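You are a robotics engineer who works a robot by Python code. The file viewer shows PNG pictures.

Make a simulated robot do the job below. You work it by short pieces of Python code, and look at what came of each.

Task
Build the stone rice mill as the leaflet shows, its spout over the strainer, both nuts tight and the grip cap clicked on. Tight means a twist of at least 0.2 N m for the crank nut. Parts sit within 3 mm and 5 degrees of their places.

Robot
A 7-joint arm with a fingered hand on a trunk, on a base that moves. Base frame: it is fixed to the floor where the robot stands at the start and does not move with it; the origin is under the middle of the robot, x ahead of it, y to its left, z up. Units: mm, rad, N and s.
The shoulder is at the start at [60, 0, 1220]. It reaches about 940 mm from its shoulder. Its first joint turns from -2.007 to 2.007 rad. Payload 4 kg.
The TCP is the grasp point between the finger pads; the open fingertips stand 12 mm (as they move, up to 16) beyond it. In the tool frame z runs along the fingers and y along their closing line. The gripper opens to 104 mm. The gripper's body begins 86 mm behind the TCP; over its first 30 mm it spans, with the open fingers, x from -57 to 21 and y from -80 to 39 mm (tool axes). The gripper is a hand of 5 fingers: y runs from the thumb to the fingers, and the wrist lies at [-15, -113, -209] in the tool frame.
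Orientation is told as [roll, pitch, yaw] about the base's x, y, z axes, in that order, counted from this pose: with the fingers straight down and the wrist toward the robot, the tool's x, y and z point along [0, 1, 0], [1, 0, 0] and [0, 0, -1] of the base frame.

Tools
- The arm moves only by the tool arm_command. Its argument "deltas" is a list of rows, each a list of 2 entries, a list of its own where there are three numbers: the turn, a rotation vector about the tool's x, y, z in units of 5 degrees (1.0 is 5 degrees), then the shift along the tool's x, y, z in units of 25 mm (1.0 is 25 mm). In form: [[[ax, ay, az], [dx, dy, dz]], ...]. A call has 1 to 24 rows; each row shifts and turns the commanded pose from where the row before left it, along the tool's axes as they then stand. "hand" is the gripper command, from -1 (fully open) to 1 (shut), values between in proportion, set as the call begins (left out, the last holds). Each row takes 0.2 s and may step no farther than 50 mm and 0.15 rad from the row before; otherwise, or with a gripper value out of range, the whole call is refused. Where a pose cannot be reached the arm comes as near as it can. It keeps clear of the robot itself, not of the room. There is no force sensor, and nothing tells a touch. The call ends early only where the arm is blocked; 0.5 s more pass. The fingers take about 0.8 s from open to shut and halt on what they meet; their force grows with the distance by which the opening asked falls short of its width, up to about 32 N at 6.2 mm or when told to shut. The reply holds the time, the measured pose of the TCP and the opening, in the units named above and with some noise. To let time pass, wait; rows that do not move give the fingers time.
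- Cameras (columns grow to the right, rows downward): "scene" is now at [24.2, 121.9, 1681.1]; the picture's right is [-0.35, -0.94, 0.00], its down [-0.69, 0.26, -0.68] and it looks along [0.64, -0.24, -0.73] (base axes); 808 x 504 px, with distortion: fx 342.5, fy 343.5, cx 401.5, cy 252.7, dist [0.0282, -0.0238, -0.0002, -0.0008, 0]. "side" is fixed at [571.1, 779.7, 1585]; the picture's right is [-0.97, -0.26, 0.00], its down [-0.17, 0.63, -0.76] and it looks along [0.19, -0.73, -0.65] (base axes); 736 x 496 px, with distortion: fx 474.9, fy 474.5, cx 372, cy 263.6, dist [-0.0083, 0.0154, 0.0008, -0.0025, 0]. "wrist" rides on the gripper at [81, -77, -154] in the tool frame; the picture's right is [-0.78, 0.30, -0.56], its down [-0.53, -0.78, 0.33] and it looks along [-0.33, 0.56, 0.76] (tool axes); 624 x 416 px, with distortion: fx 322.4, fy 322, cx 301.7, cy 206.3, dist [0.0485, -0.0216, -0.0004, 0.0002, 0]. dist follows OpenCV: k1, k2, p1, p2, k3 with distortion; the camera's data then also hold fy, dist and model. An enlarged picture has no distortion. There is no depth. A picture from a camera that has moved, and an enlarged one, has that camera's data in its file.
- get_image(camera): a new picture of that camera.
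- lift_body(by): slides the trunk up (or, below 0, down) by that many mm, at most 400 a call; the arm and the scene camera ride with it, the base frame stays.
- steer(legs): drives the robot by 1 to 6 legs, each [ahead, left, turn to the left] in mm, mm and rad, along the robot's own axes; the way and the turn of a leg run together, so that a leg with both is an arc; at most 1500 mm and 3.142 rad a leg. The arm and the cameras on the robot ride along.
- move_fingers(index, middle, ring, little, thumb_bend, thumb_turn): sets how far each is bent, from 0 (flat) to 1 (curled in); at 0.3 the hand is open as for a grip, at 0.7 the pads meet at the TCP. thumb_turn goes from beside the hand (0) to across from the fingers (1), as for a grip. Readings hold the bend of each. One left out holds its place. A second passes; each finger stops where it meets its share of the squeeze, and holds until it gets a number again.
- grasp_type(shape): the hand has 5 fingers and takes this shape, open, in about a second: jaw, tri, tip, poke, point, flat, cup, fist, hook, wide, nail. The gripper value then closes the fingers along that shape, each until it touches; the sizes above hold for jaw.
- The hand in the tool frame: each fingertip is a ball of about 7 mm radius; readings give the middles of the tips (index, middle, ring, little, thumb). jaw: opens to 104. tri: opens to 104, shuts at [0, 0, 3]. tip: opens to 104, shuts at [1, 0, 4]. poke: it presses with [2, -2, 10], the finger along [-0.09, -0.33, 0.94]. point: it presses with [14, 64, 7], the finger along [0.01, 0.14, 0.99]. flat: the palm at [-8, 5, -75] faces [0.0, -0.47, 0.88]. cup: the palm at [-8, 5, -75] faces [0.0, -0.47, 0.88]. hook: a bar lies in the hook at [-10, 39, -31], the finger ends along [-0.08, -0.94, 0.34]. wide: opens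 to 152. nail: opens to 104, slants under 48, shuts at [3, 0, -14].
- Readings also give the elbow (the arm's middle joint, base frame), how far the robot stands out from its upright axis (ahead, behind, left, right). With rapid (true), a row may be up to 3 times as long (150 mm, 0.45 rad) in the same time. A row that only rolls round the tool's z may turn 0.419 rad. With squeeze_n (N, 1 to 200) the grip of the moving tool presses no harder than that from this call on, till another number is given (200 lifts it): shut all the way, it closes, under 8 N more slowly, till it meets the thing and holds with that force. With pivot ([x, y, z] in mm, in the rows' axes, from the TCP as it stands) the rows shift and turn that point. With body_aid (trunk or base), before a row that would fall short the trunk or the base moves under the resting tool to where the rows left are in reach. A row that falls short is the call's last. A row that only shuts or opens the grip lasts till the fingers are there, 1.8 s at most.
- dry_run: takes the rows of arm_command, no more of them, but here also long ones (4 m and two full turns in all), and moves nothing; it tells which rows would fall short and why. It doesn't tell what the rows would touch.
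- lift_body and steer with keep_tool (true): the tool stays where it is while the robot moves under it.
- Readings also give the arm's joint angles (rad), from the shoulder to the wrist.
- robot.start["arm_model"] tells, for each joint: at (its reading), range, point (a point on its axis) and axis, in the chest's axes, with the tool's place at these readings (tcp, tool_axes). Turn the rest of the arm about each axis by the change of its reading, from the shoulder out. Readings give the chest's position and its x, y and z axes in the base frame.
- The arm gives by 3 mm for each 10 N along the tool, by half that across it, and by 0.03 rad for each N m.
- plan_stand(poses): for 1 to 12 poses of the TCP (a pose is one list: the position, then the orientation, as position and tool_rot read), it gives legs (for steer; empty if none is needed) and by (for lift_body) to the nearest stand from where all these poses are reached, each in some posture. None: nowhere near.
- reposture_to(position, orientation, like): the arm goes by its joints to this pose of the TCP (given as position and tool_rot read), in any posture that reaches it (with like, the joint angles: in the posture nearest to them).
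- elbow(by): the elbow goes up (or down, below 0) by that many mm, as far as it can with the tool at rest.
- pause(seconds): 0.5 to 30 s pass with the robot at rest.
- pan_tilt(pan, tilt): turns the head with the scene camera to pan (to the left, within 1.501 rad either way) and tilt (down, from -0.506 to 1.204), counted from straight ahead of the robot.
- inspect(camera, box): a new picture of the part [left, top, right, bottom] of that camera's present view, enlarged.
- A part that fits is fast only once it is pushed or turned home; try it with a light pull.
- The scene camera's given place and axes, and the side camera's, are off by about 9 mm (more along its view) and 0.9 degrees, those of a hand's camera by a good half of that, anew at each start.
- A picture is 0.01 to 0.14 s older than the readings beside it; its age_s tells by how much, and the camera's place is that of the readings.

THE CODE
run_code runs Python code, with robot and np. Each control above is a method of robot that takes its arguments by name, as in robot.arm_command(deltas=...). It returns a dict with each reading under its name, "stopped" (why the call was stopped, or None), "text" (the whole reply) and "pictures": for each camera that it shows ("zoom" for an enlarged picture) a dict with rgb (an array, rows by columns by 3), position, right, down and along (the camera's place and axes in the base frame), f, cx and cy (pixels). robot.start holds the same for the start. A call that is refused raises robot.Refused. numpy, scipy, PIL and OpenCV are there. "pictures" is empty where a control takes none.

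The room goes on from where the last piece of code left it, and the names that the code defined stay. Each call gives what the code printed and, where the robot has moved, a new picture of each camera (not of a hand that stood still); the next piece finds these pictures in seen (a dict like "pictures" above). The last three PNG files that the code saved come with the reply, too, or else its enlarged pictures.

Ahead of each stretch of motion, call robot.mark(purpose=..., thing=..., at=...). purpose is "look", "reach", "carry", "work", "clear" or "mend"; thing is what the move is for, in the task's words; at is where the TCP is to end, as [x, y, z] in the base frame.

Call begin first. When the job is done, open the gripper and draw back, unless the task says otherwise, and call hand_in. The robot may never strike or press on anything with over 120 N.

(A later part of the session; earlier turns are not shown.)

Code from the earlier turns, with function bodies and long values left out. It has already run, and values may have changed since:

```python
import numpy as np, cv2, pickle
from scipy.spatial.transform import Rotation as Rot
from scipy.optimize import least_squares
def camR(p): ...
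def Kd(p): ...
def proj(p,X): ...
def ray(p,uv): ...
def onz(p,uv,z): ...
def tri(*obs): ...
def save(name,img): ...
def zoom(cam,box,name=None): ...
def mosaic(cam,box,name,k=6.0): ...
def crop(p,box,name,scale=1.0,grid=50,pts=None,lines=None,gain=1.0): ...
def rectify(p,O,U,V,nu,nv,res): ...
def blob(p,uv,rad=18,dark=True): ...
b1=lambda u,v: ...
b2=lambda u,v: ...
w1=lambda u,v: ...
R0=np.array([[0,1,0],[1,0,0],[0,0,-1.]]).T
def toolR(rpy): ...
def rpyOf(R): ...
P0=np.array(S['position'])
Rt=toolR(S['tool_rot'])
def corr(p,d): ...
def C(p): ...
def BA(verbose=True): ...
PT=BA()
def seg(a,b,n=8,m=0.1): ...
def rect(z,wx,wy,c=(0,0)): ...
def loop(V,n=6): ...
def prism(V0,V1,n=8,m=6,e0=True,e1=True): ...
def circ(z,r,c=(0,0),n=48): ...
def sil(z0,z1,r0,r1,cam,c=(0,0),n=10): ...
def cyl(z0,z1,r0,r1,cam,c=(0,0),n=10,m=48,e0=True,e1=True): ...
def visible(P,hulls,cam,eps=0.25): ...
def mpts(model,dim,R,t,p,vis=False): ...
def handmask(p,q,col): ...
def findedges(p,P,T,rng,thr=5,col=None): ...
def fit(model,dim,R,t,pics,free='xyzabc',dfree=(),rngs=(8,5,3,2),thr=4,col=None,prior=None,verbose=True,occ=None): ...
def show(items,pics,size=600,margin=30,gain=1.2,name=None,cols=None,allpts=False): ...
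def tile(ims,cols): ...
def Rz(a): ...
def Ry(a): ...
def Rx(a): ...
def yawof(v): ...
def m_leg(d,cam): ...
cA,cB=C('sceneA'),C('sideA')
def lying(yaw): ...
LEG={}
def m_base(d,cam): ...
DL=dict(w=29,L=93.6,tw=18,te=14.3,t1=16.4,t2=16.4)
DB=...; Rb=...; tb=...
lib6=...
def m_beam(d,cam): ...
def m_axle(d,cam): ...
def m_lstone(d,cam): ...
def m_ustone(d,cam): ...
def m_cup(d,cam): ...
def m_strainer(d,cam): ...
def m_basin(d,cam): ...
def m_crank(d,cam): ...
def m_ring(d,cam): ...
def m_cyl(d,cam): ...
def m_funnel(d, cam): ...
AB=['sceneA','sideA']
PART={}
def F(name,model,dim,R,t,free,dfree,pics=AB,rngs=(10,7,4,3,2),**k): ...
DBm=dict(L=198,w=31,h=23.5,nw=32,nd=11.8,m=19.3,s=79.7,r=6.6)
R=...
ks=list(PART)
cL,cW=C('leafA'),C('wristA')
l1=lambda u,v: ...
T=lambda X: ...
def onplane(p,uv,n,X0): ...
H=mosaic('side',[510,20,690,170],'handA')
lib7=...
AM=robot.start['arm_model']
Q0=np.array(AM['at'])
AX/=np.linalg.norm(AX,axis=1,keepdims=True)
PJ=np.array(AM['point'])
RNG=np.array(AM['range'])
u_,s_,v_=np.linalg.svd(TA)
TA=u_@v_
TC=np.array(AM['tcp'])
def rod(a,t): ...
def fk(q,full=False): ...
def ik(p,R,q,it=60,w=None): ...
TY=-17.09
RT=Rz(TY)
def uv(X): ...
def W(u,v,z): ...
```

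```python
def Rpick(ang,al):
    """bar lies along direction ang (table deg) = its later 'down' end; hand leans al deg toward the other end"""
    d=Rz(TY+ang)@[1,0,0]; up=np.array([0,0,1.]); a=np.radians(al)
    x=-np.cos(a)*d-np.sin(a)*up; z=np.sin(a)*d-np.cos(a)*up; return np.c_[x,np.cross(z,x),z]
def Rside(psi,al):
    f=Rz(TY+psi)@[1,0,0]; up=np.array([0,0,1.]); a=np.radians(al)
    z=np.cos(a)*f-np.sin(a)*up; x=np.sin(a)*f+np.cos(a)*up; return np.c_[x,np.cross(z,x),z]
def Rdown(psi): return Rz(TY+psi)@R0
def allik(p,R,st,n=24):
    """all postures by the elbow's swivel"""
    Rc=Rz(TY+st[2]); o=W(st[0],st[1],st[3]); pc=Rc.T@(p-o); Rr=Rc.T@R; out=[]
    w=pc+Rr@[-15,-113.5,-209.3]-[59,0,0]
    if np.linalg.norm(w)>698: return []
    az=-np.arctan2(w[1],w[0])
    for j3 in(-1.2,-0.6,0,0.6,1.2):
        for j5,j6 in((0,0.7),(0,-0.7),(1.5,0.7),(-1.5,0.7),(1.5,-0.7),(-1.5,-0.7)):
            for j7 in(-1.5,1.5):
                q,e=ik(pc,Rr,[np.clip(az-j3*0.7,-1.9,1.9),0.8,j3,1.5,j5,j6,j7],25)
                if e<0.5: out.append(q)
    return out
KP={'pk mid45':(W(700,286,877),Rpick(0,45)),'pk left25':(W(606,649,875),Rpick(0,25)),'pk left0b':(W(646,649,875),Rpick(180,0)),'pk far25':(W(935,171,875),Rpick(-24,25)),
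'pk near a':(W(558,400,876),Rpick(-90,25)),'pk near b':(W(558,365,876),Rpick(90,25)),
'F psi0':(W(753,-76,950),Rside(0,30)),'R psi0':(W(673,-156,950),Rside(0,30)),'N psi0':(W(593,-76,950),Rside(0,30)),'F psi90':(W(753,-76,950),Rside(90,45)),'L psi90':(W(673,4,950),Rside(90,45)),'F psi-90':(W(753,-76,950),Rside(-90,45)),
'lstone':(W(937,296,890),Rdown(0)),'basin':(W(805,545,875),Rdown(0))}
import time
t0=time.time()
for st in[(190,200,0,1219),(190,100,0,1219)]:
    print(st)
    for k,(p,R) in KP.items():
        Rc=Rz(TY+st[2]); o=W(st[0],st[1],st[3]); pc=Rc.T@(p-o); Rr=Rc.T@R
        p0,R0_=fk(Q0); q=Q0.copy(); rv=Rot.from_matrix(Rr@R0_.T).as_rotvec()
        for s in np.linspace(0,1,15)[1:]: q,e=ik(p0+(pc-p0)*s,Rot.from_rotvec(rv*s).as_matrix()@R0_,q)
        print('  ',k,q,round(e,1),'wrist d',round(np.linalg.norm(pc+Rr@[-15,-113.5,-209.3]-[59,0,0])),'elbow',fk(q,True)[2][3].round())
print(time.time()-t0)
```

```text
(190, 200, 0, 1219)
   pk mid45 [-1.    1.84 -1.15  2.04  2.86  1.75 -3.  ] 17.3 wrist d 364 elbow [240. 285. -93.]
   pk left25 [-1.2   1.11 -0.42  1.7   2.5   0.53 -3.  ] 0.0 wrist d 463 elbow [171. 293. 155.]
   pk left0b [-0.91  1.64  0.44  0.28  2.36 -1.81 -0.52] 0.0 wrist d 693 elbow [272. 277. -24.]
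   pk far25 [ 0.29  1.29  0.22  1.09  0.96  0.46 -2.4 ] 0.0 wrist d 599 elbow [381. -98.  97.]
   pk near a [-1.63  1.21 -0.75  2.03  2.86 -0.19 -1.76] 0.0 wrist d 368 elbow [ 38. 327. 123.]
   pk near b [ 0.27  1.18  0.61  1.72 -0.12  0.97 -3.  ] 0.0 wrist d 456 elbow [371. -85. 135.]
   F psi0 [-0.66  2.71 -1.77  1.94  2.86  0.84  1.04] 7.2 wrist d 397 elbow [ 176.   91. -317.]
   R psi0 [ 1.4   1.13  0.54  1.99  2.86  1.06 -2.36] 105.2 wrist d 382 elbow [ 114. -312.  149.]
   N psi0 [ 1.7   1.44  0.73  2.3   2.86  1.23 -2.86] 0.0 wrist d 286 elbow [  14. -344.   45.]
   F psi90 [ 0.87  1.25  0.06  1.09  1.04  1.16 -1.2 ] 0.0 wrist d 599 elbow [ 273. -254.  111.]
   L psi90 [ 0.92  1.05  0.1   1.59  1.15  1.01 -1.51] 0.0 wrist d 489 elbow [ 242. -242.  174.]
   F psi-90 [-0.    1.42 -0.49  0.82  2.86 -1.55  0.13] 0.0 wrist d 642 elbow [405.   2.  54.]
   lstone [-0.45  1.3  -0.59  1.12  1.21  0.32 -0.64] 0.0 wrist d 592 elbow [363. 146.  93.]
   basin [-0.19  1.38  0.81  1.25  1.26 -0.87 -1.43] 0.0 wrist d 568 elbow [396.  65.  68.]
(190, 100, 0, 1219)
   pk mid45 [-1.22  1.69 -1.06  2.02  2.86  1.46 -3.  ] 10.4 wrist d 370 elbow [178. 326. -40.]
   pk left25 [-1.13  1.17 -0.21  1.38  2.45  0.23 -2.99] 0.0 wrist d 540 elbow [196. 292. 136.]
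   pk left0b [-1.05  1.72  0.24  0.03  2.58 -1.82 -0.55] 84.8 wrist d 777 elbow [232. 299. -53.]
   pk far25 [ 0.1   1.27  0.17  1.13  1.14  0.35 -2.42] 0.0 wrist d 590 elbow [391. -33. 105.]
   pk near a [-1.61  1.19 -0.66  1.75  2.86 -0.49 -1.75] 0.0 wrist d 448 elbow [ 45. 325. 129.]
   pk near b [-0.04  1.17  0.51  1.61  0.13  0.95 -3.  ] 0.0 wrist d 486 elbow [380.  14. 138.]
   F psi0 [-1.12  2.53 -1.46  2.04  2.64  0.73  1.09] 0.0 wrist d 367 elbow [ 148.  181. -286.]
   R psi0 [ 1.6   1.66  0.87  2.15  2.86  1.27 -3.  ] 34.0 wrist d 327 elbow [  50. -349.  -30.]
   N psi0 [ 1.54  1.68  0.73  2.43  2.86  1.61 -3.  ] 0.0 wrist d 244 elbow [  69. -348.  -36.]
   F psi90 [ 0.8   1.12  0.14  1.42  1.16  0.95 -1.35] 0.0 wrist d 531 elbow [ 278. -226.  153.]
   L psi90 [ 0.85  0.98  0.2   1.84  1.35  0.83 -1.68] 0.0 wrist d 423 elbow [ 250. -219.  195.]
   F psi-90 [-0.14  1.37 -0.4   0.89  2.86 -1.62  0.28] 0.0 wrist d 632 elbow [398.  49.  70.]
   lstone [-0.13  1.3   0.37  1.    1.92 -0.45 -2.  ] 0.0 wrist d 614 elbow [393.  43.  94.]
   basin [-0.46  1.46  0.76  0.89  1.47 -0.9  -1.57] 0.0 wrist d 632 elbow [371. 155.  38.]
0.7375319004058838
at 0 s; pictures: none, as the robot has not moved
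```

```python
lib8=r'''
_p,_R,_P,_A=fk(np.zeros(7),True); SH=_P[1]; LU=np.linalg.norm(_P[3]-_P[1]); LF=np.linalg.norm(_P[5]-_P[3]); WT=_R.T@(_P[5]-_p); RZ0=_R
def aik(pc,Rr,sw):
    """sw: swivel, 0 = elbow up, + = elbow to the right; returns both wrist branches"""
    w=pc+Rr@WT-SH; D=np.linalg.norm(w)
    if D>LU+LF-0.2: return []
    n=w/D; up=np.array([0,0,1.])-n[2]*n; up/=np.linalg.norm(up); rt=np.cross(n,up)
    a=(LU**2-LF**2+D*D)/(2*D); e=a*n+np.sqrt(LU**2-a*a)*(np.cos(sw)*up+np.sin(sw)*rt); u=e/LU; f=(w-e)/LF
    out=[]
    for sg in(1,-1):
        q1=-np.arctan2(sg*u[1],sg*u[0]); q2=sg*np.arccos(u[2])
        if q2<RNG[1,0]: continue
        R2=rod(_A[0],q1)@rod(_A[1],q2); fl=R2.T@f; q4=np.arccos(np.clip(fl[2],-1,1)); q3=np.arctan2(fl[1],fl[0])*np.sign(_A[2][2])
        R4=R2@rod(_A[2],q3)@rod(_A[3],q4); M=R4.T@Rr@RZ0.T
        a5,a6,a7=Rot.from_matrix(M).as_euler('ZYZ')
        for b5,b6,b7 in((a5,a6,a7),(a5+np.pi,-a6,a7+np.pi)):
            wr=lambda x:(x+np.pi)%(2*np.pi)-np.pi
            out.append(np.array([q1,q2,q3,q4,wr(b5*np.sign(_A[4][2])),b6*np.sign(_A[5][1]),wr(b7*np.sign(_A[6][2]))]))
    return out
def marg(q): return np.minimum(q-RNG[:,0],RNG[:,1]-q).min()
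def swivel(q):
    P=fk(q,True)[2]; w=P[5]-SH; n=w/np.linalg.norm(w); up=np.array([0,0,1.])-n[2]*n; up/=np.linalg.norm(up); e=P[3]-SH
    return np.arctan2(e@np.cross(n,up),e@up)
def tochest(p,R,st):
    Rc=Rz(TY+st[2]); return Rc.T@(p-W(st[0],st[1],st[3])),Rc.T@R
'''
open('lib8.py','w').write(lib8); exec(lib8)
print(_A,LU,LF,WT,swivel(Q0),aik(*fk(Q0),swivel(Q0)))
def table(KP,st,sws=(-0.8,-0.4,0,0.4,0.8,1.2)):
    for k,(p,R) in KP.items():
        print(k)
        for b in(0,1):
            s=''
            for sw in sws:
                o=aik(*tochest(p,R,st),sw)
                s+=(' [%5.2f %5.2f %5.2f]'%tuple(o[b][4:]) if marg(o[b])>0.02 else ' '*11+'x'+' '*8) if o else '   far'
            print('   ',s)
KP['pk mid135']=(W(700,286,877),np.c_[Rz(TY)@[.707,0,.707],Rz(TY)@[0,-1,0],Rz(TY)@[.707,0,-.707]])
KP['R psi90']=(W(673,-156,950),Rside(90,45)); KP['N psi90']=(W(593,-76,950),Rside(90,45))
table(KP,(170,200,0,1219))
# leaflet corners
bl=tri((cW,w1(1128,1143)),(cL,l1(333,1012))); print('bottom left',uv(bl[0]),bl[1])
br=onz(cL,l1(621,652),bl[0][2]); print('bottom right',uv(br))
e=(br-bl[0]); e/=np.linalg.norm(e)
for n,q,X0 in(('tl',l1(87,330),bl[0]),('tr',l1(434,46),br)): print(n,uv(onplane(cL,q,e,X0)))
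```

```text
[[ 0.  0. -1.]
 [-0.  1. -0.]
 [-0.  0.  1.]
 [ 0.  1. -0.]
 [-0.  0.  1.]
 [ 0.  1. -0.]
 [-0.  0.  1.]] 349.9983142866041 349.9729215326708 [ -14.98 -113.52 -209.25] 9.218770284687895e-05 [array([ 0.72,  0.23, -0.  ,  2.07,  0.93,  0.52, -1.48]), array([ 0.72,  0.23, -0.  ,  2.07, -2.21, -0.52,  1.67]), array([-2.42, -0.23,  3.14,  2.07,  0.93,  0.52, -1.48]), array([-2.42, -0.23,  3.14,  2.07, -2.21, -0.52,  1.66])]
pk mid45
     [ 2.45  1.42  2.68] [ 2.30  1.19  2.43] [ 2.20  0.92  2.19] [ 2.17  0.65  1.91] [ 2.33  0.38  1.49]           x        
     [-0.69 -1.42 -0.47] [-0.84 -1.19 -0.71] [-0.94 -0.92 -0.96] [-0.97 -0.65 -1.23] [-0.81 -0.38 -1.66] [-0.01 -0.23 -2.71]
pk left25
     [ 2.39  0.72 -2.57] [ 2.43  0.52 -2.95] [ 2.69  0.35  2.75]           x         [-2.53  0.42  1.04] [-2.39  0.61  0.58]
     [-0.75 -0.72  0.57] [-0.71 -0.52  0.19] [-0.45 -0.35 -0.39] [ 0.16 -0.30 -1.32] [ 0.62 -0.42 -2.10] [ 0.75 -0.61 -2.56]
pk left0b
       far   far   far   far   far   far
       far   far   far   far   far   far
pk far25
     [ 1.89  0.95 -2.42] [ 1.56  0.76 -2.46] [ 1.15  0.58 -2.39] [ 0.58  0.44 -2.14] [-0.19  0.40 -1.69] [-0.88  0.50 -1.32]
     [-1.26 -0.95  0.72] [-1.59 -0.76  0.68] [-1.99 -0.58  0.75] [-2.56 -0.44  1.00]           x         [ 2.26 -0.50  1.83]
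pk near a
     [-0.14  0.19  1.22] [-1.23  0.42  2.12] [-1.54  0.75  2.23] [-1.74  1.08  2.20] [-1.93  1.41  2.11] [-2.15  1.71  1.96]
               x         [ 1.92 -0.42 -1.03] [ 1.60 -0.75 -0.91] [ 1.40 -1.08 -0.94] [ 1.21 -1.41 -1.03] [ 1.00 -1.71 -1.18]
pk near b
     [ 1.18  1.56  2.40] [ 0.88  1.31  2.55] [ 0.53  1.11  2.79]           x         [-0.35  1.06 -2.84] [-0.74  1.21 -2.56]
     [-1.96 -1.56 -0.74] [-2.26 -1.31 -0.59] [-2.62 -1.11 -0.35]           x         [ 2.80 -1.06  0.30] [ 2.41 -1.21  0.58]
F psi0
               x                   x                   x                   x                   x                   x        
     [ 0.26 -0.80  1.98] [ 0.30 -0.89  1.56] [ 0.29 -0.98  1.18] [ 0.24 -1.07  0.81] [ 0.17 -1.13  0.46] [ 0.07 -1.17  0.11]
R psi0
               x                   x                   x                   x                   x                   x        
     [ 0.01 -1.04  2.01] [-0.02 -1.04  1.63] [-0.05 -1.03  1.24] [-0.07 -1.01  0.86] [-0.08 -0.98  0.46] [-0.08 -0.96  0.06]
N psi0
               x                   x                   x                   x                   x                   x        
     [ 0.15 -1.32  1.97] [ 0.06 -1.35  1.60] [-0.03 -1.36  1.23] [-0.12 -1.33  0.86] [-0.19 -1.28  0.49] [-0.24 -1.20  0.12]
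F psi90
     [ 1.81  1.56 -1.21] [ 1.47  1.37 -1.23] [ 1.10  1.19 -1.17] [ 0.69  1.04 -1.03] [ 0.22  0.95 -0.83] [-0.27  0.95 -0.59]
     [-1.33 -1.56  1.93] [-1.68 -1.37  1.91] [-2.04 -1.19  1.97] [-2.45 -1.04  2.11]           x                   x        
L psi90
     [ 1.83  1.61 -1.51] [ 1.54  1.34 -1.54] [ 1.23  1.07 -1.49] [ 0.84  0.83 -1.32] [ 0.30  0.67 -0.97] [-0.34  0.68 -0.53]
     [-1.32 -1.61  1.63] [-1.60 -1.34  1.60] [-1.91 -1.07  1.65] [-2.30 -0.83  1.83]           x         [ 2.80 -0.68  2.61]
F psi-90
               x                   x         [-0.74  1.70 -2.89] [-1.10  1.81 -2.81] [-1.47  1.93 -2.77]           x        
               x         [ 2.77 -1.64  0.14] [ 2.41 -1.70  0.25] [ 2.04 -1.81  0.34] [ 1.68 -1.93  0.37]           x        
lstone
     [ 1.34  0.45 -0.58] [ 0.74  0.28 -0.31] [-0.35  0.24  0.45] [-1.15  0.38  0.92] [-1.58  0.56  1.01] [-1.89  0.76  0.96]
     [-1.80 -0.45  2.56] [-2.41 -0.28  2.83] [ 2.79 -0.24 -2.69] [ 1.99 -0.38 -2.22] [ 1.56 -0.56 -2.13] [ 1.25 -0.76 -2.19]
basin
     [ 0.79  0.33  0.30] [-0.24  0.27  1.03] [-1.07  0.41  1.55] [-1.51  0.62  1.68] [-1.82  0.84  1.64] [-2.10  1.04  1.54]
     [-2.35 -0.33 -2.84]           x         [ 2.07 -0.41 -1.59] [ 1.63 -0.62 -1.47] [ 1.32 -0.84 -1.50] [ 1.04 -1.04 -1.60]
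pk mid135
     [-0.91  0.34 -2.58] [-1.40  0.63 -2.31] [-1.66  0.95 -2.29] [-1.87  1.26 -2.35] [-2.09  1.55 -2.48] [-2.36  1.81 -2.68]
     [ 2.23 -0.34  0.56] [ 1.74 -0.63  0.83] [ 1.49 -0.95  0.85] [ 1.27 -1.26  0.79] [ 1.05 -1.55  0.66] [ 0.78 -1.81  0.46]
R psi90
     [ 1.72  1.68 -1.28] [ 1.36  1.50 -1.27] [ 0.99  1.33 -1.20] [ 0.59  1.20 -1.07] [ 0.16  1.14 -0.89] [-0.28  1.15 -0.70]
     [-1.43 -1.68  1.86] [-1.78 -1.50  1.87] [-2.15 -1.33  1.94] [-2.55 -1.20  2.07]           x                   x        
N psi90
     [ 1.66  1.71 -1.62] [ 1.37  1.44 -1.60] [ 1.04  1.19 -1.50] [ 0.65  0.99 -1.30] [ 0.17  0.88 -1.00] [-0.34  0.90 -0.66]
     [-1.48 -1.71  1.52] [-1.77 -1.44  1.54] [-2.10 -1.19  1.64] [-2.49 -0.99  1.84]           x         [ 2.80 -0.90  2.49]
bottom left [ 587.4  -323.64  867.08] [3.1 3.1]
bottom right [ 580.94 -722.28  867.08]
tl [ 736.04 -326.05 1117.26]
tr [ 728.94 -724.68 1121.32]
at 0 s; pictures: none, as the robot has not moved
```

```python
tgt=W(190,200,0); th=np.radians(TY)
al=(Rz(-TY/2)@tgt)[:2]/(np.sin(th/2)/(th/2)); print(al,th)
robot.mark(purpose='reach',thing='leg',at=[float(x) for x in W(620,-10,1119).round()])
r=robot.steer(legs=[[float(al[0]),float(al[1]),float(th)]]); print(r['text'])
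r2=robot.get_image(camera='scene'); print(r2.keys()); print(r2['text'])
```

```text
[218.42 170.18] -0.2982767691658309
time: 2.3
position: [590.4, -187.0, 1117.5]
tool_rot: [0.001, 0.002, -0.285]
gripper_width: 103.5
shape: jaw
bend: [0.3, 0.3, 0.3, 0.3, 0.3, 0.97]
fingertips: [[6.5, 58.7, 3.6], [-11.0, 58.4, 4.0], [-27.7, 58.7, 0.0], [-42.6, 56.9, -19.4], [0.1, -58.7, 2.4]]
joint angles: [0.719, 0.23, -0.002, 2.068, 0.932, 0.518, -1.475]
elbow: [331.8, 54.5, 1560.5]
trunk travel left (down, up): [-800.0, 190.0]
robot x, y, heading: [234.8, 136.3, -0.286]
stands out: [507.0, 276.0, 276.0, 276.0]
chest position: [235.2, 136.3, 1219.4]
chest axes: [[0.9598, -0.2805, -0.001], [0.2805, 0.9598, -0.0001], [0.001, -0.0002, 1.0]]
head pan, tilt: [-0.358, 0.82]
dict_keys(['stopped', 'text', 'taken', 'pictures'])
taken
at 2 s; pictures: scene, wrist, side
```

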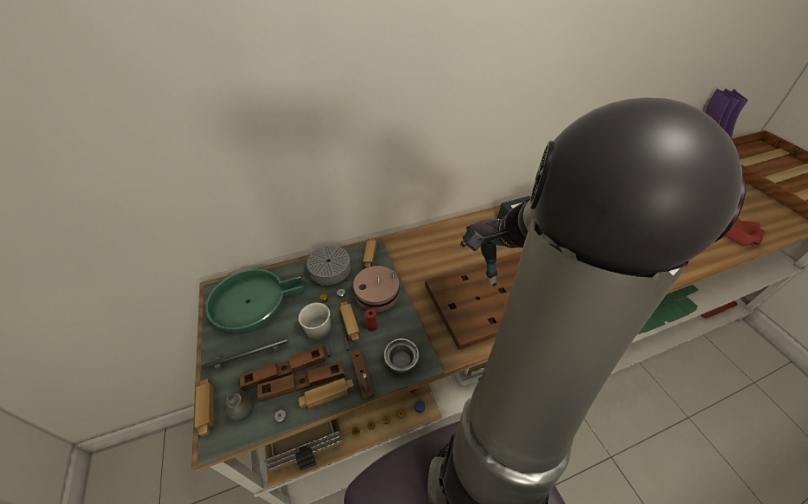

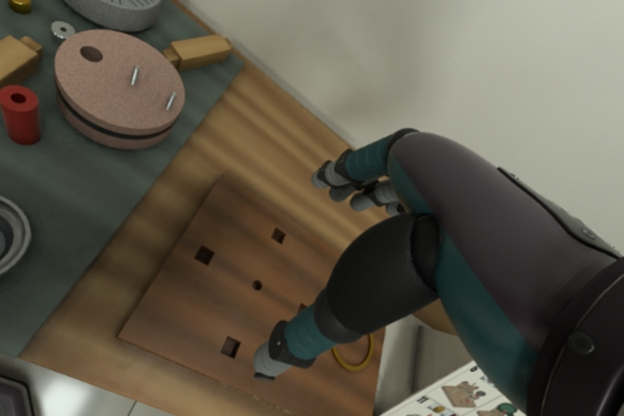

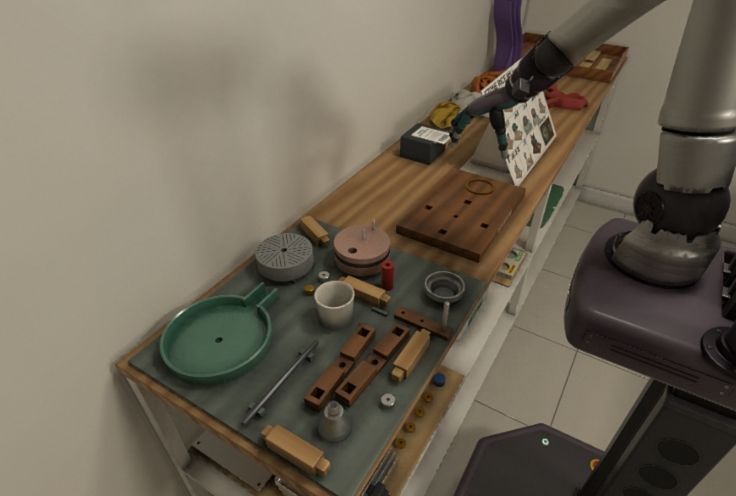

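```python
LAST=r
A2=mosaic('scene',[185,230,520,470],'sceneB'); W2=mosaic('wrist',[0,0,400,416],'wristB',k=4.0); H2=mosaic('side',[430,60,570,190],'handB')
lib9=r'''
def feat(p,E,c,rngs=(10,5,3),thr=4):
    """2D place of the point c, from the outline E (n x 6) shifted in the picture"""
    q=dict(p); sh=np.zeros(2)
    for rng in rngs:
        q['cx']=p['cx']+sh[0]; q['cy']=p['cy']+sh[1]
        e,n,ok,g=findedges(q,E[:,:3],E[:,3:],rng,thr)
        if ok.sum()<0.7*len(E): return None,9
        r0=((e-proj(q,E[:,:3]))*n).sum(1)[ok]; n=n[ok]
        out=np.sign(((proj(q,E[:,:3])-proj(q,c))[ok]*n).sum(1))
        s=least_squares(lambda x:np.r_[n@x[:2]+out*x[2]-r0,x[2]*0.3],np.zeros(3),loss='cauchy',f_scale=1.0); sh+=s.x[:2]
    return proj(p,c)[0]+sh,float(np.percentile(abs(s.fun),75))
def xf(E,R,t): return np.c_[E[:,:3]@R.T+t,E[:,3:]@R.T]
'''
open('lib9.py','w').write(lib9); exec(lib9)
PART['base']=(m_base,DB,Rb,tb)
def features():
    FE={}
    def add(n,part,E,c): m,d,R,t=PART[part]; FE[n]=(xf(E,R,t),R@np.array(c,float)+t)
    for n,c in(('mF',(1,0)),('mN',(-1,0)),('mL',(0,1)),('mR',(0,-1))): c=np.array(c)*79.7; add(n,'base',loop(rect(0,19.2,19.2,c),6),[*c,0])
    add('hC','base',circ(0,6.65,n=24),[0,0,0]); add('cr1','crank',circ(0,3.75,n=20),[0,0,0]); add('cr2','crank',circ(0,3.75,(43.8,0),n=20),[43.8,0,0])
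    add('grip','grip',circ(0,5.4,n=20),[0,0,0]); add('nutB','nutB',circ(0,3.2,n=20),[0,0,0]); add('nutA','nutA',circ(1,3.2,n=20),[0,0,1])
    add('basin','basin',circ(8.7,7,n=24),[0,0,8.7]); add('lstone','lstone',circ(0,6.9,n=24),[0,0,0]); add('feed','ustone',circ(0,10.4,(-39.7,0),n=24),[-39.7,0,0])
    add('ust','ustone',circ(0,64.5,n=72),[0,0,0]); add('cupr','cup',circ(67.8,39.75,n=60),[0,0,67.8])
    for b,n in(('beamF','bm1'),('beamN','bm2')):
        add(n,b,circ(-0.4,6.65,n=24),[0,0,-0.4])
        for s in(1,-1): add(n+('l' if s>0 else 'r'),b,loop(rect(11.7,19.5,19.5,(s*79.6,0)),6),[s*79.6,0,11.7])
    return FE
FE=features(); OBS2={k:{} for k in FE}
for n in('sceneA','sideA','wristA','sceneB','wristB'):
    p=C(n); s=''
    for k,(E,c) in FE.items():
        q,e=feat(p,E,c,(10,5,3) if n[-1]=='B' else (4,3))
        if q is not None and e<0.8: OBS2[k][n]=q; s+=' %s%s'%(k,np.round(q-proj(p,c)[0],1))
    print(n,s)
tips2=np.array(r['position'])+np.array(r['fingertips'])@toolR(r['tool_rot']).T
ims=[]
for p in (C(A2),C(H2),C(W2)):
    q=proj(p,tips2); print(q); row=[]
    for i in (0,4):
        d=np.linalg.norm(tips2[i]-p['position']); rp=7/d*p['f']; h=int(rp*3); sc=400/(2*h)
        ring=[q[j]+(8.3 if j==4 else 7.3)/np.linalg.norm(tips2[j]-p['position'])*p['f']*circ(0,1,n=40)[:,:2] for j in range(5)]
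        im=crop(p,[q[i,0]-h,q[i,1]-h,q[i,0]+h,q[i,1]+h],None,sc,20 if h<100 else 50,pts=q,lines=ring,gain=1.3); row.append(cv2.resize(im,(400,400)))
    ims.append(np.vstack(row))
save('tips2',np.hstack(ims))
```

```text
sceneA  mF[0.2 0.5] mN[-0.1 -0.5] mL[0.1 0.2] mR[ 0. -0.] hC[-0.  0.] cr1[0.1 0.2] cr2[0.  0.1] grip[-0.2  0.4] nutB[-0.   0.1] nutA[0.  0.7] basin[-0.2  0.5] lstone[-0.   0.1] feed[-0.1  0.7] ust[0.1 0.1] cupr[0.  0.3] bm1[-0.2 -0. ] bm1l[0.  0.1] bm1r[-0.2  0.1] bm2[-0.1  0.1] bm2l[0.1 0.1] bm2r[-0.2  0.1]
sideA  mF[-0.   0.1] mN[-0.3 -0.5] mL[-0.1 -0.1] mR[-0.  -0.2] hC[ 0.  -0.2] cr1[-0.1 -0. ] cr2[ 0.  -0.3] grip[-0.1 -0.2] nutB[ 0. -0.] nutA[-0.2 -0.2] basin[ 0.1 -0.6] lstone[-0.3 -0.5] feed[0.2 0.1] ust[-0.6 -0.3] cupr[-0.2 -0.1] bm1[-0.2 -0.2] bm1l[-0.2 -0.2] bm1r[-0.1 -0.2] bm2[ 0.1 -0.2] bm2l[-0.2 -0. ] bm2r[ 0.1 -0.3]
wristA  mF[-0.2  0.4] mN[-0.  -0.4] mL[-0.6 -0.2] mR[0.2 0.5] hC[-0.2 -0.2] cr1[ 0.3 -0.2] cr2[ 0.2 -0.8] grip[ 0.1 -0.6]
sceneB  mF[0.2 0.5] mN[0. 0.] mL[0.2 0.2] mR[0.3 0.2] hC[0.1 0.2] cr1[-0.6 -0. ] cr2[-0.5 -0.2] grip[-0.7 -0.5] nutB[-1.4 -0.2] nutA[-0.6 -0.1] basin[-1.5  0.1] lstone[-0.7 -0.3] feed[-0.5  0. ] ust[-0.5 -0.7] cupr[-1.3 -0.5] bm1[-1.5 -0.3] bm1l[-2.  -0.4] bm1r[-1.4 -0. ] bm2[-1.3 -0.1] bm2l[-1.6 -0.2] bm2r[-1.3 -0.2]
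wristB  mF[ 1.1 -4.2] mN[ 1.  -5.1] mL[ 1.1 -5.8] hC[ 1.2 -4.8] nutA[ 1.1 -7.2] feed[ 0.8 -8.1] ust[ 2.1 -8.4]
[[1655.57   97.75]
 [1695.87   87.45]
 [1734.88   68.74]
 [1779.06   25.9 ]
 [1830.15  312.37]]
[[125.22 505.36]
 [144.86 488.2 ]
 [163.08 460.93]
 [189.23 398.37]
 [439.75 572.07]]
[[1264.72  713.84]
 [1337.6   771.35]
 [1420.94  812.98]
 [1559.21  829.94]
 [1055.12 1433.07]]
at 2 s; pictures: tips2.png
```

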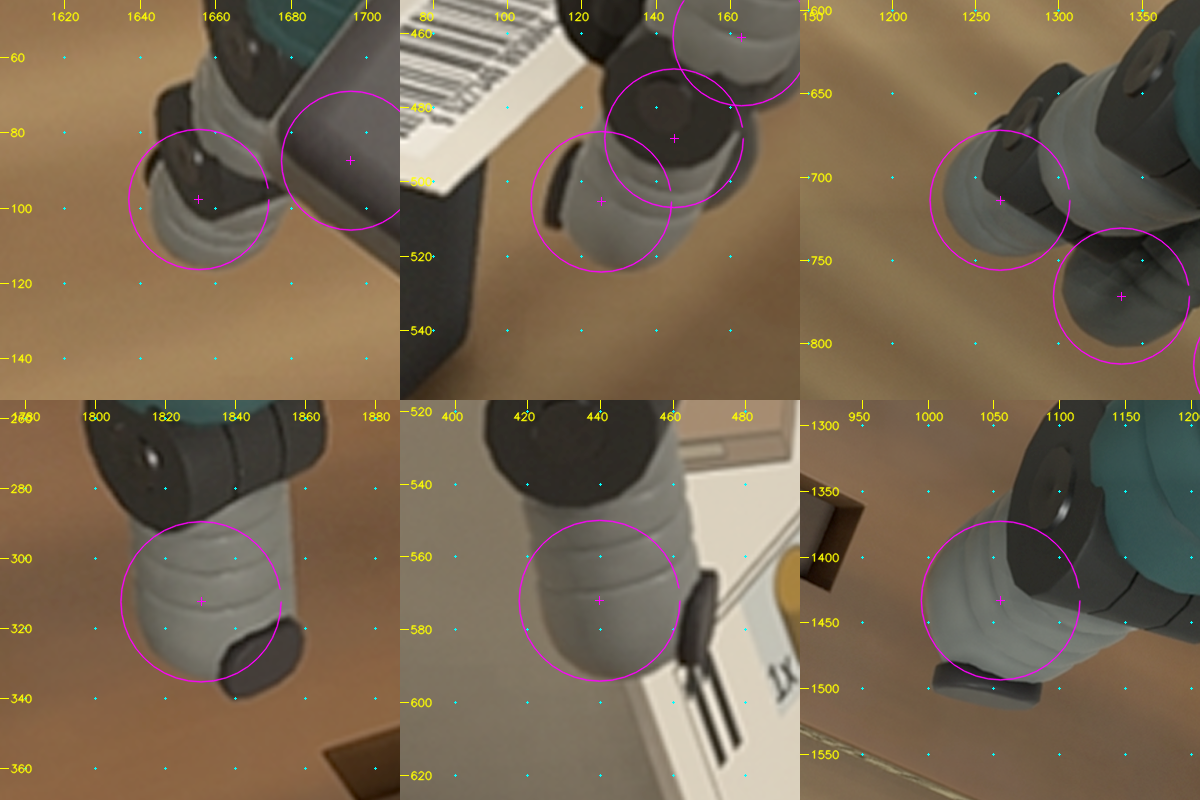

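```python
for i in range(4):
    g=robot.get_image(camera='wrist')['pictures']['wrist']; print(g['position'],np.array2string(g['along'],precision=4),np.array2string(g['right'],precision=4))
print('mosaic',W2['position'],np.array2string(W2['along'],precision=4))
print('seen',seen['wrist']['position'],np.array2string(seen['wrist']['along'],precision=4))
for i in range(2):
    g=robot.get_image(camera='scene')['pictures']['scene']; print(g['position'],np.array2string(g['along'],precision=4))
d=robot.dry_run(deltas=[[[0,0,6],[4,0,0]]]); print(d)
for rr,ww in((robot.start,robot.start['pictures']['wrist']),(r,W2)):
    R_=toolR(rr['tool_rot']); print(R_.T@(ww['position']-rr['position']),np.array2string(camR(ww)@R_,precision=4))
```

```text
[ 538.7  -87.1 1273.7] [ 0.4392 -0.476  -0.7619] [ 0.0669 -0.8283  0.5562]
[ 538.7  -87.1 1273.7] [ 0.4392 -0.476  -0.7619] [ 0.0669 -0.8283  0.5562]
[ 538.7  -87.1 1273.7] [ 0.4392 -0.476  -0.7619] [ 0.0669 -0.8283  0.5562]
[ 538.7  -87.1 1273.7] [ 0.4392 -0.476  -0.7619] [ 0.0669 -0.8283  0.5562]
mosaic [ 538.7  -87.1 1273.7] [ 0.4392 -0.476  -0.7619]
seen [ 538.7  -87.1 1273.7] [ 0.4392 -0.476  -0.7619]
[ 292.4  246.6 1681. ] [ 0.5451 -0.4081 -0.7323]
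[ 292.4  246.6 1681. ] [ 0.5451 -0.4081 -0.7323]
{'stopped': None, 'text': 'every row is in reach\nfingertips at the last pose, as now bent (base frame): [[660.0, -128.0, 1116.0], [649.0, -140.0, 1115.0], [637.0, -152.0, 1119.0], [624.0, -161.0, 1138.0], [575.0, -47.0, 1117.0]]', 'every row is in reach': '', 'fingertips at the last pose, as now bent (base frame)': [[660.0, -128.0, 1116.0], [649.0, -140.0, 1115.0], [637.0, -152.0, 1119.0], [624.0, -161.0, 1138.0], [575.0, -47.0, 1117.0]], 'pictures': {}}
[  80.85  -77.5  -154.68] [[-0.7769  0.2957 -0.5559]
 [-0.5341 -0.7771  0.333 ]
 [-0.3335  0.5556  0.7616]]
[  81.49  -78.01 -155.96] [[-0.7756  0.296  -0.5576]
 [-0.5356 -0.7761  0.333 ]
 [-0.3341  0.5568  0.7604]]
at 2 s; pictures: scene, wrist, side
```

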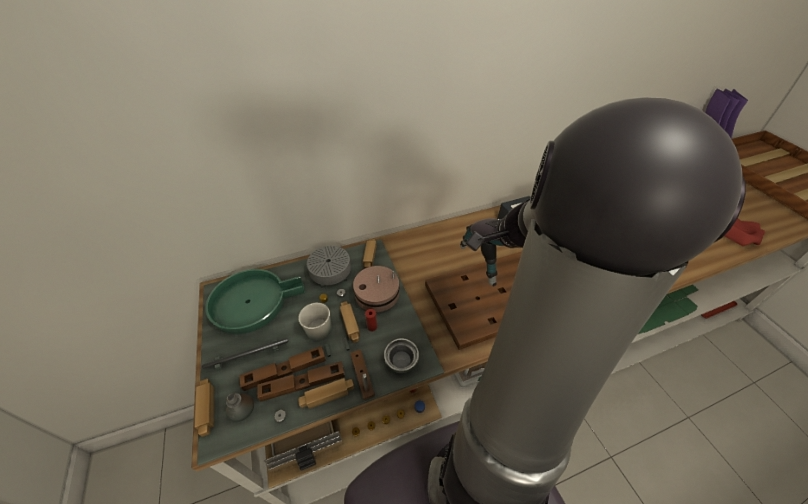

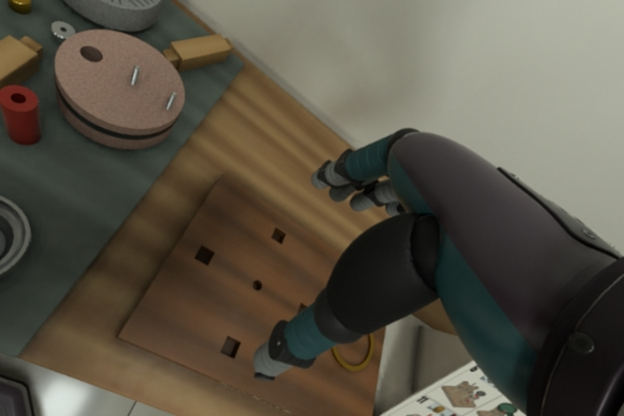

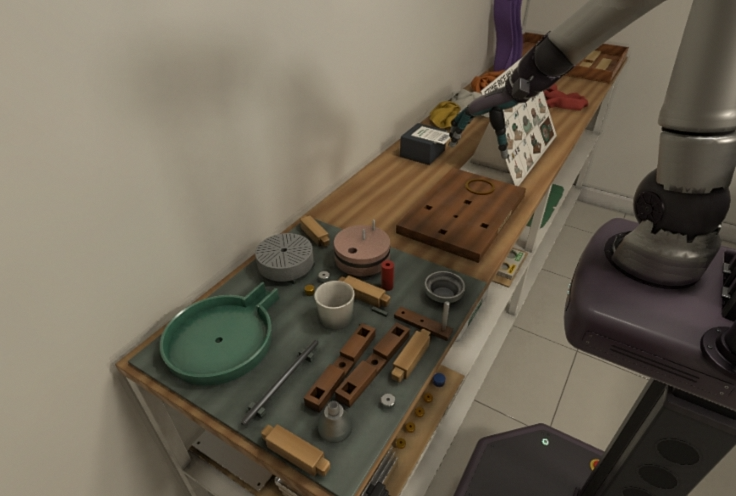

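```python
lib10=r'''
from scipy.spatial.transform import Slerp
STATE=globals().get('STATE',{'log':[]})
def rv(R): return Rot.from_matrix(R).as_rotvec()
def camtool():
    L=STATE['log']; P=np.mean([l[0] for l in L],0); M=np.mean([l[1] for l in L],0); u,s,v=np.linalg.svd(M); return P,u@v
def note_reading(r,w):
    R_=toolR(r['tool_rot']); STATE['log'].append((R_.T@(w['position']-np.array(r['position'])),camR(w)@R_))
def tool_from(w):
    P,M=camtool(); R_=M.T@camR(w); R_=R_.T; return w['position']-R_@P,R_
def after(r,verbose=True):
    global LAST,MP,MR
    LAST=r; w=r['pictures'].get('wrist') if r.get('pictures') else None
    if w is None: w=zoom('wrist',[0,0,624,416])
    note_reading(r,w); MP,MR=tool_from(w); STATE['w']=w
    if verbose:
        print('t',r['time'],'stopped',r['stopped'],'| tcp uvz',uv(MP),'err(uvz)',uv(MP-CP),'rot err deg(uvz)',np.degrees(uv(rv(MR@CR.T))),'| w',r['gripper_width'],'q',np.array(r['joint angles']),'chest z',r['chest position'][2])
    return r
def chest():
    A_=np.array(LAST['chest axes']).T; u,s,v=np.linalg.svd(A_); return np.array(LAST['chest position']),u@v
def dense(way,blend=40.):
    """way: list of (p,R[,blend]); corners rounded; returns finely sampled poses"""
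    Ps=[np.array(w[0],float) for w in way]; Rs=[w[1] for w in way]; n=len(way)
    Ls=[max(np.linalg.norm(Ps[i+1]-Ps[i]),330*np.linalg.norm(rv(Rs[i+1]@Rs[i].T)),1e-3) for i in range(n-1)]
    S=np.r_[0,np.cumsum(Ls)]; sl=Slerp(S,Rot.from_matrix(np.array(Rs))); s=np.linspace(0,S[-1],max(int(S[-1]/1.5),12))
    def at(x):
        x=np.clip(x,0,S[-1]); return np.stack([np.interp(x,S,np.array(Ps)[:,k]) for k in range(3)],-1),sl(x)
    P,Rr=at(s); Q=Rr.as_matrix()
    for i in range(1,n-1):
        b=way[i][2] if len(way[i])>2 else blend
        b0=min(b,Ls[i-1]*(0.98 if i==1 else .5)); b1=min(b,Ls[i]*(0.98 if i==n-2 else .5))
        if b<=0: continue
        (pa,ra),(pb,rb)=at(S[i]-b0),at(S[i]+b1); va=rv(ra.as_matrix()@Rs[i].T); vb=rv(rb.as_matrix()@Rs[i].T)
        for k in np.where((s>S[i]-b0)&(s<S[i]+b1))[0]:
            t=(s[k]-S[i]+b0)/(b0+b1); P[k]=(1-t)**2*pa+2*t*(1-t)*Ps[i]+t*t*pb; Q[k]=Rot.from_rotvec((1-t)**2*va+t*t*vb).as_matrix()@Rs[i]
    return P,Q
def plan(way,v=45.,w=0.135,acc=0.3,v0=0.25,v1=0.2,blend=40.,start=None):
    way=[start or (CP,CR)]+list(way); P,Q=dense(way,blend)
    ds=np.maximum(np.linalg.norm(np.diff(P,axis=0),axis=1)/v,np.linalg.norm(Rot.from_matrix(Q[1:]@Q[:-1].transpose(0,2,1)).as_rotvec(),axis=1)/w)+1e-9
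    S=np.r_[0,np.cumsum(ds)]; m=(S[1:]+S[:-1])/2
    sp=np.minimum(1,np.minimum(np.sqrt(v0**2+2*acc*m),np.sqrt(v1**2+2*acc*(S[-1]-m)))); Tm=np.r_[0,np.cumsum(ds/sp)]
    N=max(1,int(np.ceil(Tm[-1]))); tt=np.linspace(0,Tm[-1],N+1)[1:].clip(0,Tm[-1]); sl=Slerp(Tm,Rot.from_matrix(Q))
    return list(zip(np.stack([np.interp(tt,Tm,P[:,k]) for k in range(3)],-1),sl(tt).as_matrix()))
def rows(poses,start=None):
    p,R=start or (CP,CR); out=[]
    for p1,R1 in poses:
        out.append([[float(x) for x in np.degrees(rv(R.T@R1))/5],[float(x) for x in R.T@(p1-p)/25]]); p,R=p1,R1
    return out
def simq(poses,q=None,sw=0.0):
    o,Rc=chest(); q=np.array(LAST['joint angles']) if q is None else q; out=[]
    for p,R in poses:
        s=aik(Rc.T@(p-o),Rc.T@R,sw)
        if not s: out.append(np.full(7,np.nan)); continue
        q=min(s,key=lambda a:np.abs(a-q).sum()); out.append(q)
    return np.array(out)
def dry(poses):
    rw=rows(poses)
    while len(rw)>24: poses=poses[::-1][::2][::-1]; rw=rows(poses)
    return robot.dry_run(deltas=rw)['text']
def run(poses,hand=None,verbose=True,**kw):
    global CP,CR
    n=len(poses); k=-(-n//24); cut=[round(i*n/k) for i in range(k+1)]
    for a,b in zip(cut[:-1],cut[1:]):
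        args=dict(deltas=rows(poses[a:b]),**kw)
        if hand is not None: args['hand']=float(hand)
        r=robot.arm_command(**args); CP,CR=poses[b-1]; after(r,verbose and (b==n or r['stopped'] is not None))
        if r['stopped'] is not None or 'short' in r['text']: print(r['text']); CP,CR=MP.copy(),MR.copy(); raise RuntimeError('stopped')
    return r
def mark(purpose,thing,at): robot.mark(purpose=purpose,thing=thing,at=[round(float(x),1) for x in at])
def hv(w,full=104.): return float(np.clip(1-2*w/full,-1,1))
UP=np.array([0,0,1.])
'''
open('lib10.py','w').write(lib10); exec(lib10)
note_reading(robot.start,robot.start['pictures']['wrist']); note_reading(r,W2)
STATE['log'].append((np.array([81,-77,-154.]),STATE['log'][0][1]))
CP,CR=tool_from(W2); print(CP,rpyOf(CR))
mark('reach','leg',W(604,649,880))
r=after(robot.grasp_type(shape='tri')); print(r['text'])
```

```text
[ 590.15 -186.66 1118.73] [-0.    0.   -0.28]
t 3.2 stopped None | tcp uvz [ 618.75   -5.13 1118.52] err(uvz) [-0.19 -0.15 -0.21] rot err deg(uvz) [ 0.   -0.04 -0.03] | w 102.0 q [ 0.72  0.23 -0.    2.07  0.93  0.52 -1.48] chest z 1219.4
time: 3.2
position: [590.1, -187.0, 1117.7]
tool_rot: [0.001, 0.0, -0.285]
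gripper_width: 102.0
shape: tri
bend: [0.31, 0.3, 0.92, 0.92, 0.3, 0.97]
fingertips: [[9.0, 57.2, 2.6], [-9.0, 59.7, 4.0], [-24.7, -7.8, -50.4], [-36.7, -9.0, -55.9], [0.1, -58.7, 2.4]]
joint angles: [0.721, 0.23, -0.002, 2.07, 0.932, 0.518, -1.477]
elbow: [331.8, 54.5, 1560.5]
trunk travel left (down, up): [-800.0, 190.0]
robot x, y, heading: [235.0, 136.5, -0.286]
stands out: [506.0, 276.0, 276.0, 276.0]
chest position: [235.2, 136.4, 1219.4]
chest axes: [[0.9598, -0.2806, -0.0008], [0.2806, 0.9598, 0.0], [0.0008, -0.0002, 1.0]]
head pan, tilt: [-0.358, 0.82]
at 3 s; pictures: scene, wrist, side, 101_zoom.png
```

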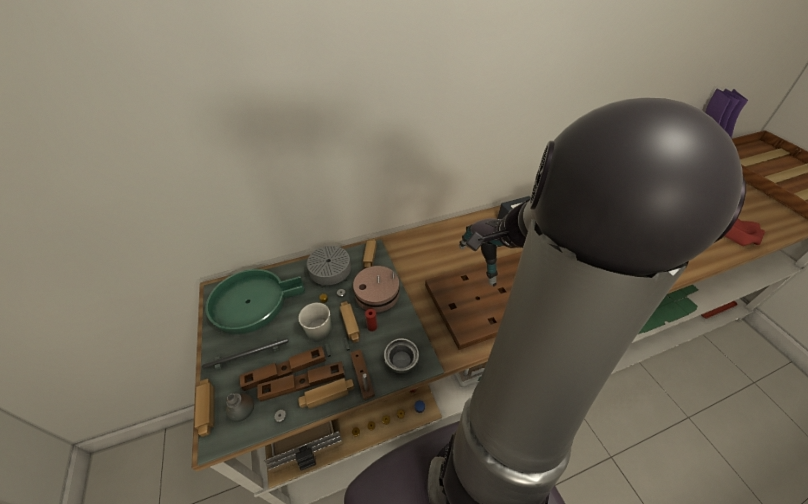

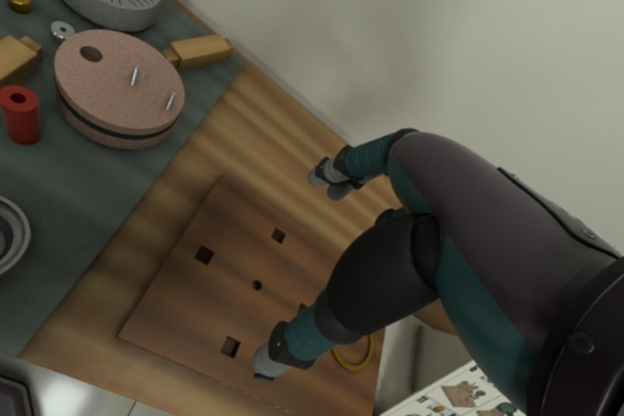

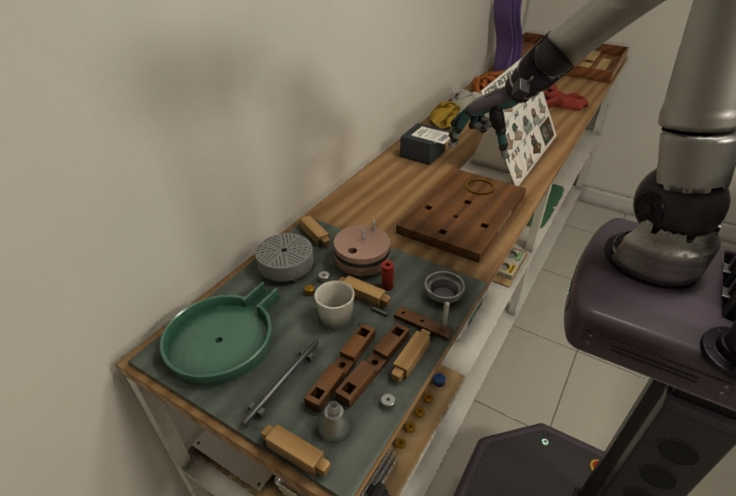

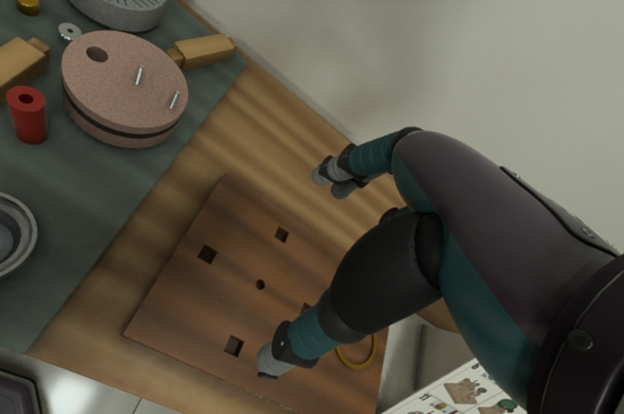

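```python
lib11=r'''
def chain(pts,rs,n=4):
    out=[]
    for (a,b),(ra,rb) in zip(zip(pts[:-1],pts[1:]),zip(rs[:-1],rs[1:])):
        for t in np.linspace(0,1,n,endpoint=False): out.append([*(np.array(a)*(1-t)+np.array(b)*t),ra*(1-t)+rb*t])
    out.append([*pts[-1],rs[-1]]); return out
def hand(w,shape='tri'):
    """spheres (x,y,z,r) in the tool frame and their names"""
    ty=7+w/2; d=59-ty; bz=4*(1-((ty-33)/26)**2); S=[]; N=[]
    def add(n,s): S.extend(s); N.extend([n]*len(s))
    xi,xm=(9,-9) if shape=='tri' else (6.5,-11) if shape in('jaw','wide') else (1,-11)
    add('index',chain([(10,26,-78),(9,44-.3*d,-35+.06*d),(xi,52.5-.7*d,-11+bz*.7),(xi,ty,3+bz)],[11,9.5,8,7]))
    cur=lambda x,dz:chain([(x,32,-80+dz),(x,30,-34+dz),(x+1,6,-28+dz),(x+3,-8,-50+dz*.6)],[10,9,8,7])
    if shape in('tri','jaw','wide'): add('middle',chain([(-10,36,-85),(-10,62-.3*d,-42+.12*d),(xm,63-.7*d,-13+bz*.7),(xm,ty,4+bz)],[11,9.5,8,7]))
    else: add('middle',cur(-10,2))
    if shape in('jaw','wide'):
        add('ring',chain([(-28,34,-82),(-28,58-.3*d,-43+.1*d),(-28,61-.7*d,-16+bz*.7),(-28,ty,bz)],[11,9,8,7]))
        add('little',chain([(-45,26,-82),(-45,46-.3*d,-52+.1*d),(-44,54-.7*d,-32+.1*d),(-43,ty,-19+.13*d+bz)],[10,8.5,7.5,7]))
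    else: add('ring',cur(-28,0)); add('little',cur(-44,-6))
    add('thumb',chain([(0,-29,-86),(0,-41+.35*d,-48),(0,-52.5+.72*d,-18+bz*.7),(0,-ty-.5,2.4+bz)],[15,12,9.5,8]))
    for x in(8,-8,-26,-43): add('palm',chain([(x,22,-88),(x,-10,-104),(x*.6-6,-42,-118)],[15,17,17],3))
    add('wrist',chain([(-15,-50,-128),(-15,-78,-163),(-15,-113.5,-209)],[34,38,52]))
    add('camera',[[88,-87,-167,24],[60,-85,-170,14]])
    return np.array(S,float),np.array(N)
def sd_box(P,R,t,h): q=np.abs((P-t)@R)-h; return np.linalg.norm(np.maximum(q,0),axis=1)+np.minimum(q.max(1),0)
def sd_cyl(P,R,t,r0,r1,z0,z1):
    L=(P-t)@R; r=r0+(r1-r0)*np.clip((L[:,2]-z0)/(z1-z0),0,1); q=np.c_[np.hypot(L[:,0],L[:,1])-r,np.abs(L[:,2]-(z0+z1)/2)-(z1-z0)/2]
    return np.linalg.norm(np.maximum(q,0),axis=1)+np.minimum(q.max(1),0)
def prims(n):
    m,d,R,t=PART[n]; B=lambda c,h:('b',R,t+R@np.array(c,float),np.array(h,float)); Y=lambda c,r0,r1,z0,z1:('c',R,t+R@np.array([*c,0.]),r0,r1,z0,z1)
    if m.__name__=='m_leg': return [B([0,0,0],[15,15,47]),B([0,0,0],[9,9,63])]
    if m.__name__=='m_beam': return [B([58,0,0],[41.3,16,12]),B([-58,0,0],[41.3,16,12]),B([0,0,-6],[99,16,6])]
    if n=='axle': return [Y((0,0),6,6,-104,104)]
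    if n=='lstone': return [Y((0,0),65,65,-38,0)]
    if n=='ustone': return [Y((0,0),65,65,-50,0),Y((8,0),3,3,0,30),Y((52,0),3,3,0,30)]
    if n=='cup': return [Y((0,0),34,40,-1,68)]
    if n=='strainer': return [Y((0,0),42,42,-14,0),Y((0,0),24,31,-30,-14)]
    if n=='basin': return [Y((0,0),102,105,2,31),B([130,0,17],[27,21,15])]
    if n=='crank': return [B([47,0,-6],[61,14,6]),Y((91.5,0),5,5,0,76)]
    if n=='grip': return [Y((0,0),14,14,-66,0)]
    if n[:3]=='nut': return [Y((0,0),12.5,12.5,-14,0)]
    if n=='cap': return [Y((0,0),11,11,-15,0)]
    if n=='funnel': return [Y((0,0),9.5,9.5,-19,0),Y((0,0),15.5,15.5,0,3),Y((0,0),12,29,3,36),Y((0,0),29,29,36,48)]
    if n=='base': return [B([0,-60,-13.5],[114,174.5,13.5])]
def statics():
    Rl=RT@Ry(30.8)
    return {'table':[('b',RT,W(777,-400,831),np.array([267,1080,20.]))],'mat':[('b',RT,W(767,385,854.5),np.array([252,284,3.3]))],'wall':[('b',RT,W(1150,0,1200),np.array([100,2000,1200.]))],
     'leaflet':[('b',Rl,W(662,-525,992),np.array([5,201,148.])),('b',RT,W(720,-525,930),np.array([70,190,80.]))]}
def sdp(P,pr): return sd_box(P,*pr[1:]) if pr[0]=='b' else sd_cyl(P,*pr[1:])
def partpts(n):
    out=[]
    for pr in prims(n):
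        if pr[0]=='b':
            g=np.stack(np.meshgrid(*[np.linspace(-h,h,max(2,int(h/5))) for h in pr[3]]),-1).reshape(-1,3); out.append(g@pr[1].T+pr[2])
        else:
            _,R,t,r0,r1,z0,z1=pr
            for s in np.linspace(0,1,max(2,int((z1-z0)/10))): out.append(circ(z0+s*(z1-z0),r0+s*(r1-r0),n=max(8,int(r1/2)))[:,:3]@R.T+t)
    return np.vstack(out)
def clear(poses,w,shape='tri',skip=(),held=None,lim=15,sub=3,arm=True):
    """held: (name, tool pose at which it has its present place)"""
    ob=statics(); ob.update({n:prims(n) for n in PART if n not in skip and (held is None or n!=held[0])})
    S,N=hand(w,shape)
    if held is not None:
        Hp=(partpts(held[0])-held[1][0])@held[1][1]; S=np.vstack([S,np.c_[Hp,np.zeros(len(Hp))]]); N=np.r_[N,['HELD']*len(Hp)]
    ps=[]; prev=None
    for i,(p,R) in enumerate(poses):
        if prev is not None:
            for s in np.arange(1,sub)/sub: ps.append((i,prev[0]*(1-s)+p*s,Rot.from_rotvec(rv(R@prev[1].T)*s).as_matrix()@prev[1]))
        ps.append((i,p,R)); prev=(p,R)
    best={}; o,Rc=chest()
    for i,p,R in ps:
        P=S[:,:3]@R.T+p; r=S[:,3]; NN=N
        if arm:
            s=aik(Rc.T@(p-o),Rc.T@R,0)
            if s:
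                J=fk(s[0],True)[2]@Rc.T+o; Fa=np.array(chain([J[5],J[3]],[50,62],8)); P=np.vstack([P,Fa[:,:3]]); r=np.r_[r,Fa[:,3]]; NN=np.r_[N,['forearm']*len(Fa)]
        for n,prs in ob.items():
            d=np.min([sdp(P,pr) for pr in prs],0)-r
            for nm in np.unique(NN[d<lim]):
                v=d[NN==nm].min(); key=(n,str(nm))
                if key not in best or v<best[key][0]: best[key]=(v,i)
    print('clear:',', '.join('%s/%s %.1f@%d'%(*k,*v) for k,v in sorted(best.items(),key=lambda kv:kv[1][0])) or 'all > %d'%lim,'of',len(poses))
'''
open('lib11.py','w').write(lib11); exec(lib11)
for k in LEG: PART['leg_'+k]=(m_leg,DL,LEG[k][1],LEG[k][2])
def legpick(n,sgn,al,s,dz=1.0):
    m,d,R,t=PART[n]; ax=R[:,2]*sgn; Rp=Rpick(yawof(ax)-TY,al); c=t-ax*s; c[2]=872.7+dz
    return c-Rp@np.array([0,0,7.]),Rp
gp,gR=legpick('leg_left',1,25,20); print(uv(gp))
ps=plan([(gp+UP*150,gR,100),(gp+UP*70,gR)]); print(len(ps)); print(simq(ps)); clear(ps,60); clear([(gp+UP*70,gR),(gp,gR)],56,sub=10); print(dry(ps))
```

```text
[603.43 648.71 880.04]
18
[[ 0.69  0.22 -0.    2.1   0.97  0.51 -1.52]
 [ 0.63  0.19 -0.    2.16  1.05  0.48 -1.62]
 [ 0.53  0.15 -0.    2.23  1.16  0.45 -1.76]
 [ 0.42  0.13 -0.    2.29  1.29  0.42 -1.91]
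 [ 0.3   0.12 -0.    2.34  1.44  0.38 -2.07]
 [ 0.16  0.12 -0.    2.37  1.62  0.34 -2.24]
 [ 0.02  0.14 -0.    2.38  1.82  0.31 -2.43]
 [-0.13  0.17  0.    2.38  2.04  0.29 -2.64]
 [-0.26  0.22  0.    2.35  2.24  0.27 -2.83]
 [-0.39  0.27  0.    2.31  2.4   0.27 -3.  ]
 [-0.5   0.33  0.    2.25  2.5   0.26 -3.11]
 [-0.6   0.4   0.    2.18  2.55  0.24  3.1 ]
 [-0.68  0.46  0.    2.09  2.53  0.22  3.08]
 [-0.75  0.54  0.    1.99  2.44  0.19  3.12]
 [-0.81  0.63  0.    1.89  2.36  0.19 -3.13]
 [-0.84  0.74  0.    1.8   2.41  0.21  3.06]
 [-0.85  0.82  0.    1.77  2.52  0.24  2.94]
 [-0.85  0.86  0.    1.76  2.58  0.26  2.88]]
clear: all > 15 of 18
clear: funnel/thumb 1.6@1, mat/thumb 8.5@1, leg_left/thumb 11.2@1, mat/index 12.0@1, table/index 12.3@1, leg_left/index 12.7@1, leg_left/middle 13.0@1 of 2
every row is in reach
fingertips at the last pose, as now bent (base frame): [[775.0, 501.0, 944.0], [792.0, 497.0, 951.0], [764.0, 435.0, 1006.0], [772.0, 431.0, 1017.0], [749.0, 387.0, 949.0]]
at 3 s; pictures: scene, wrist, side
```

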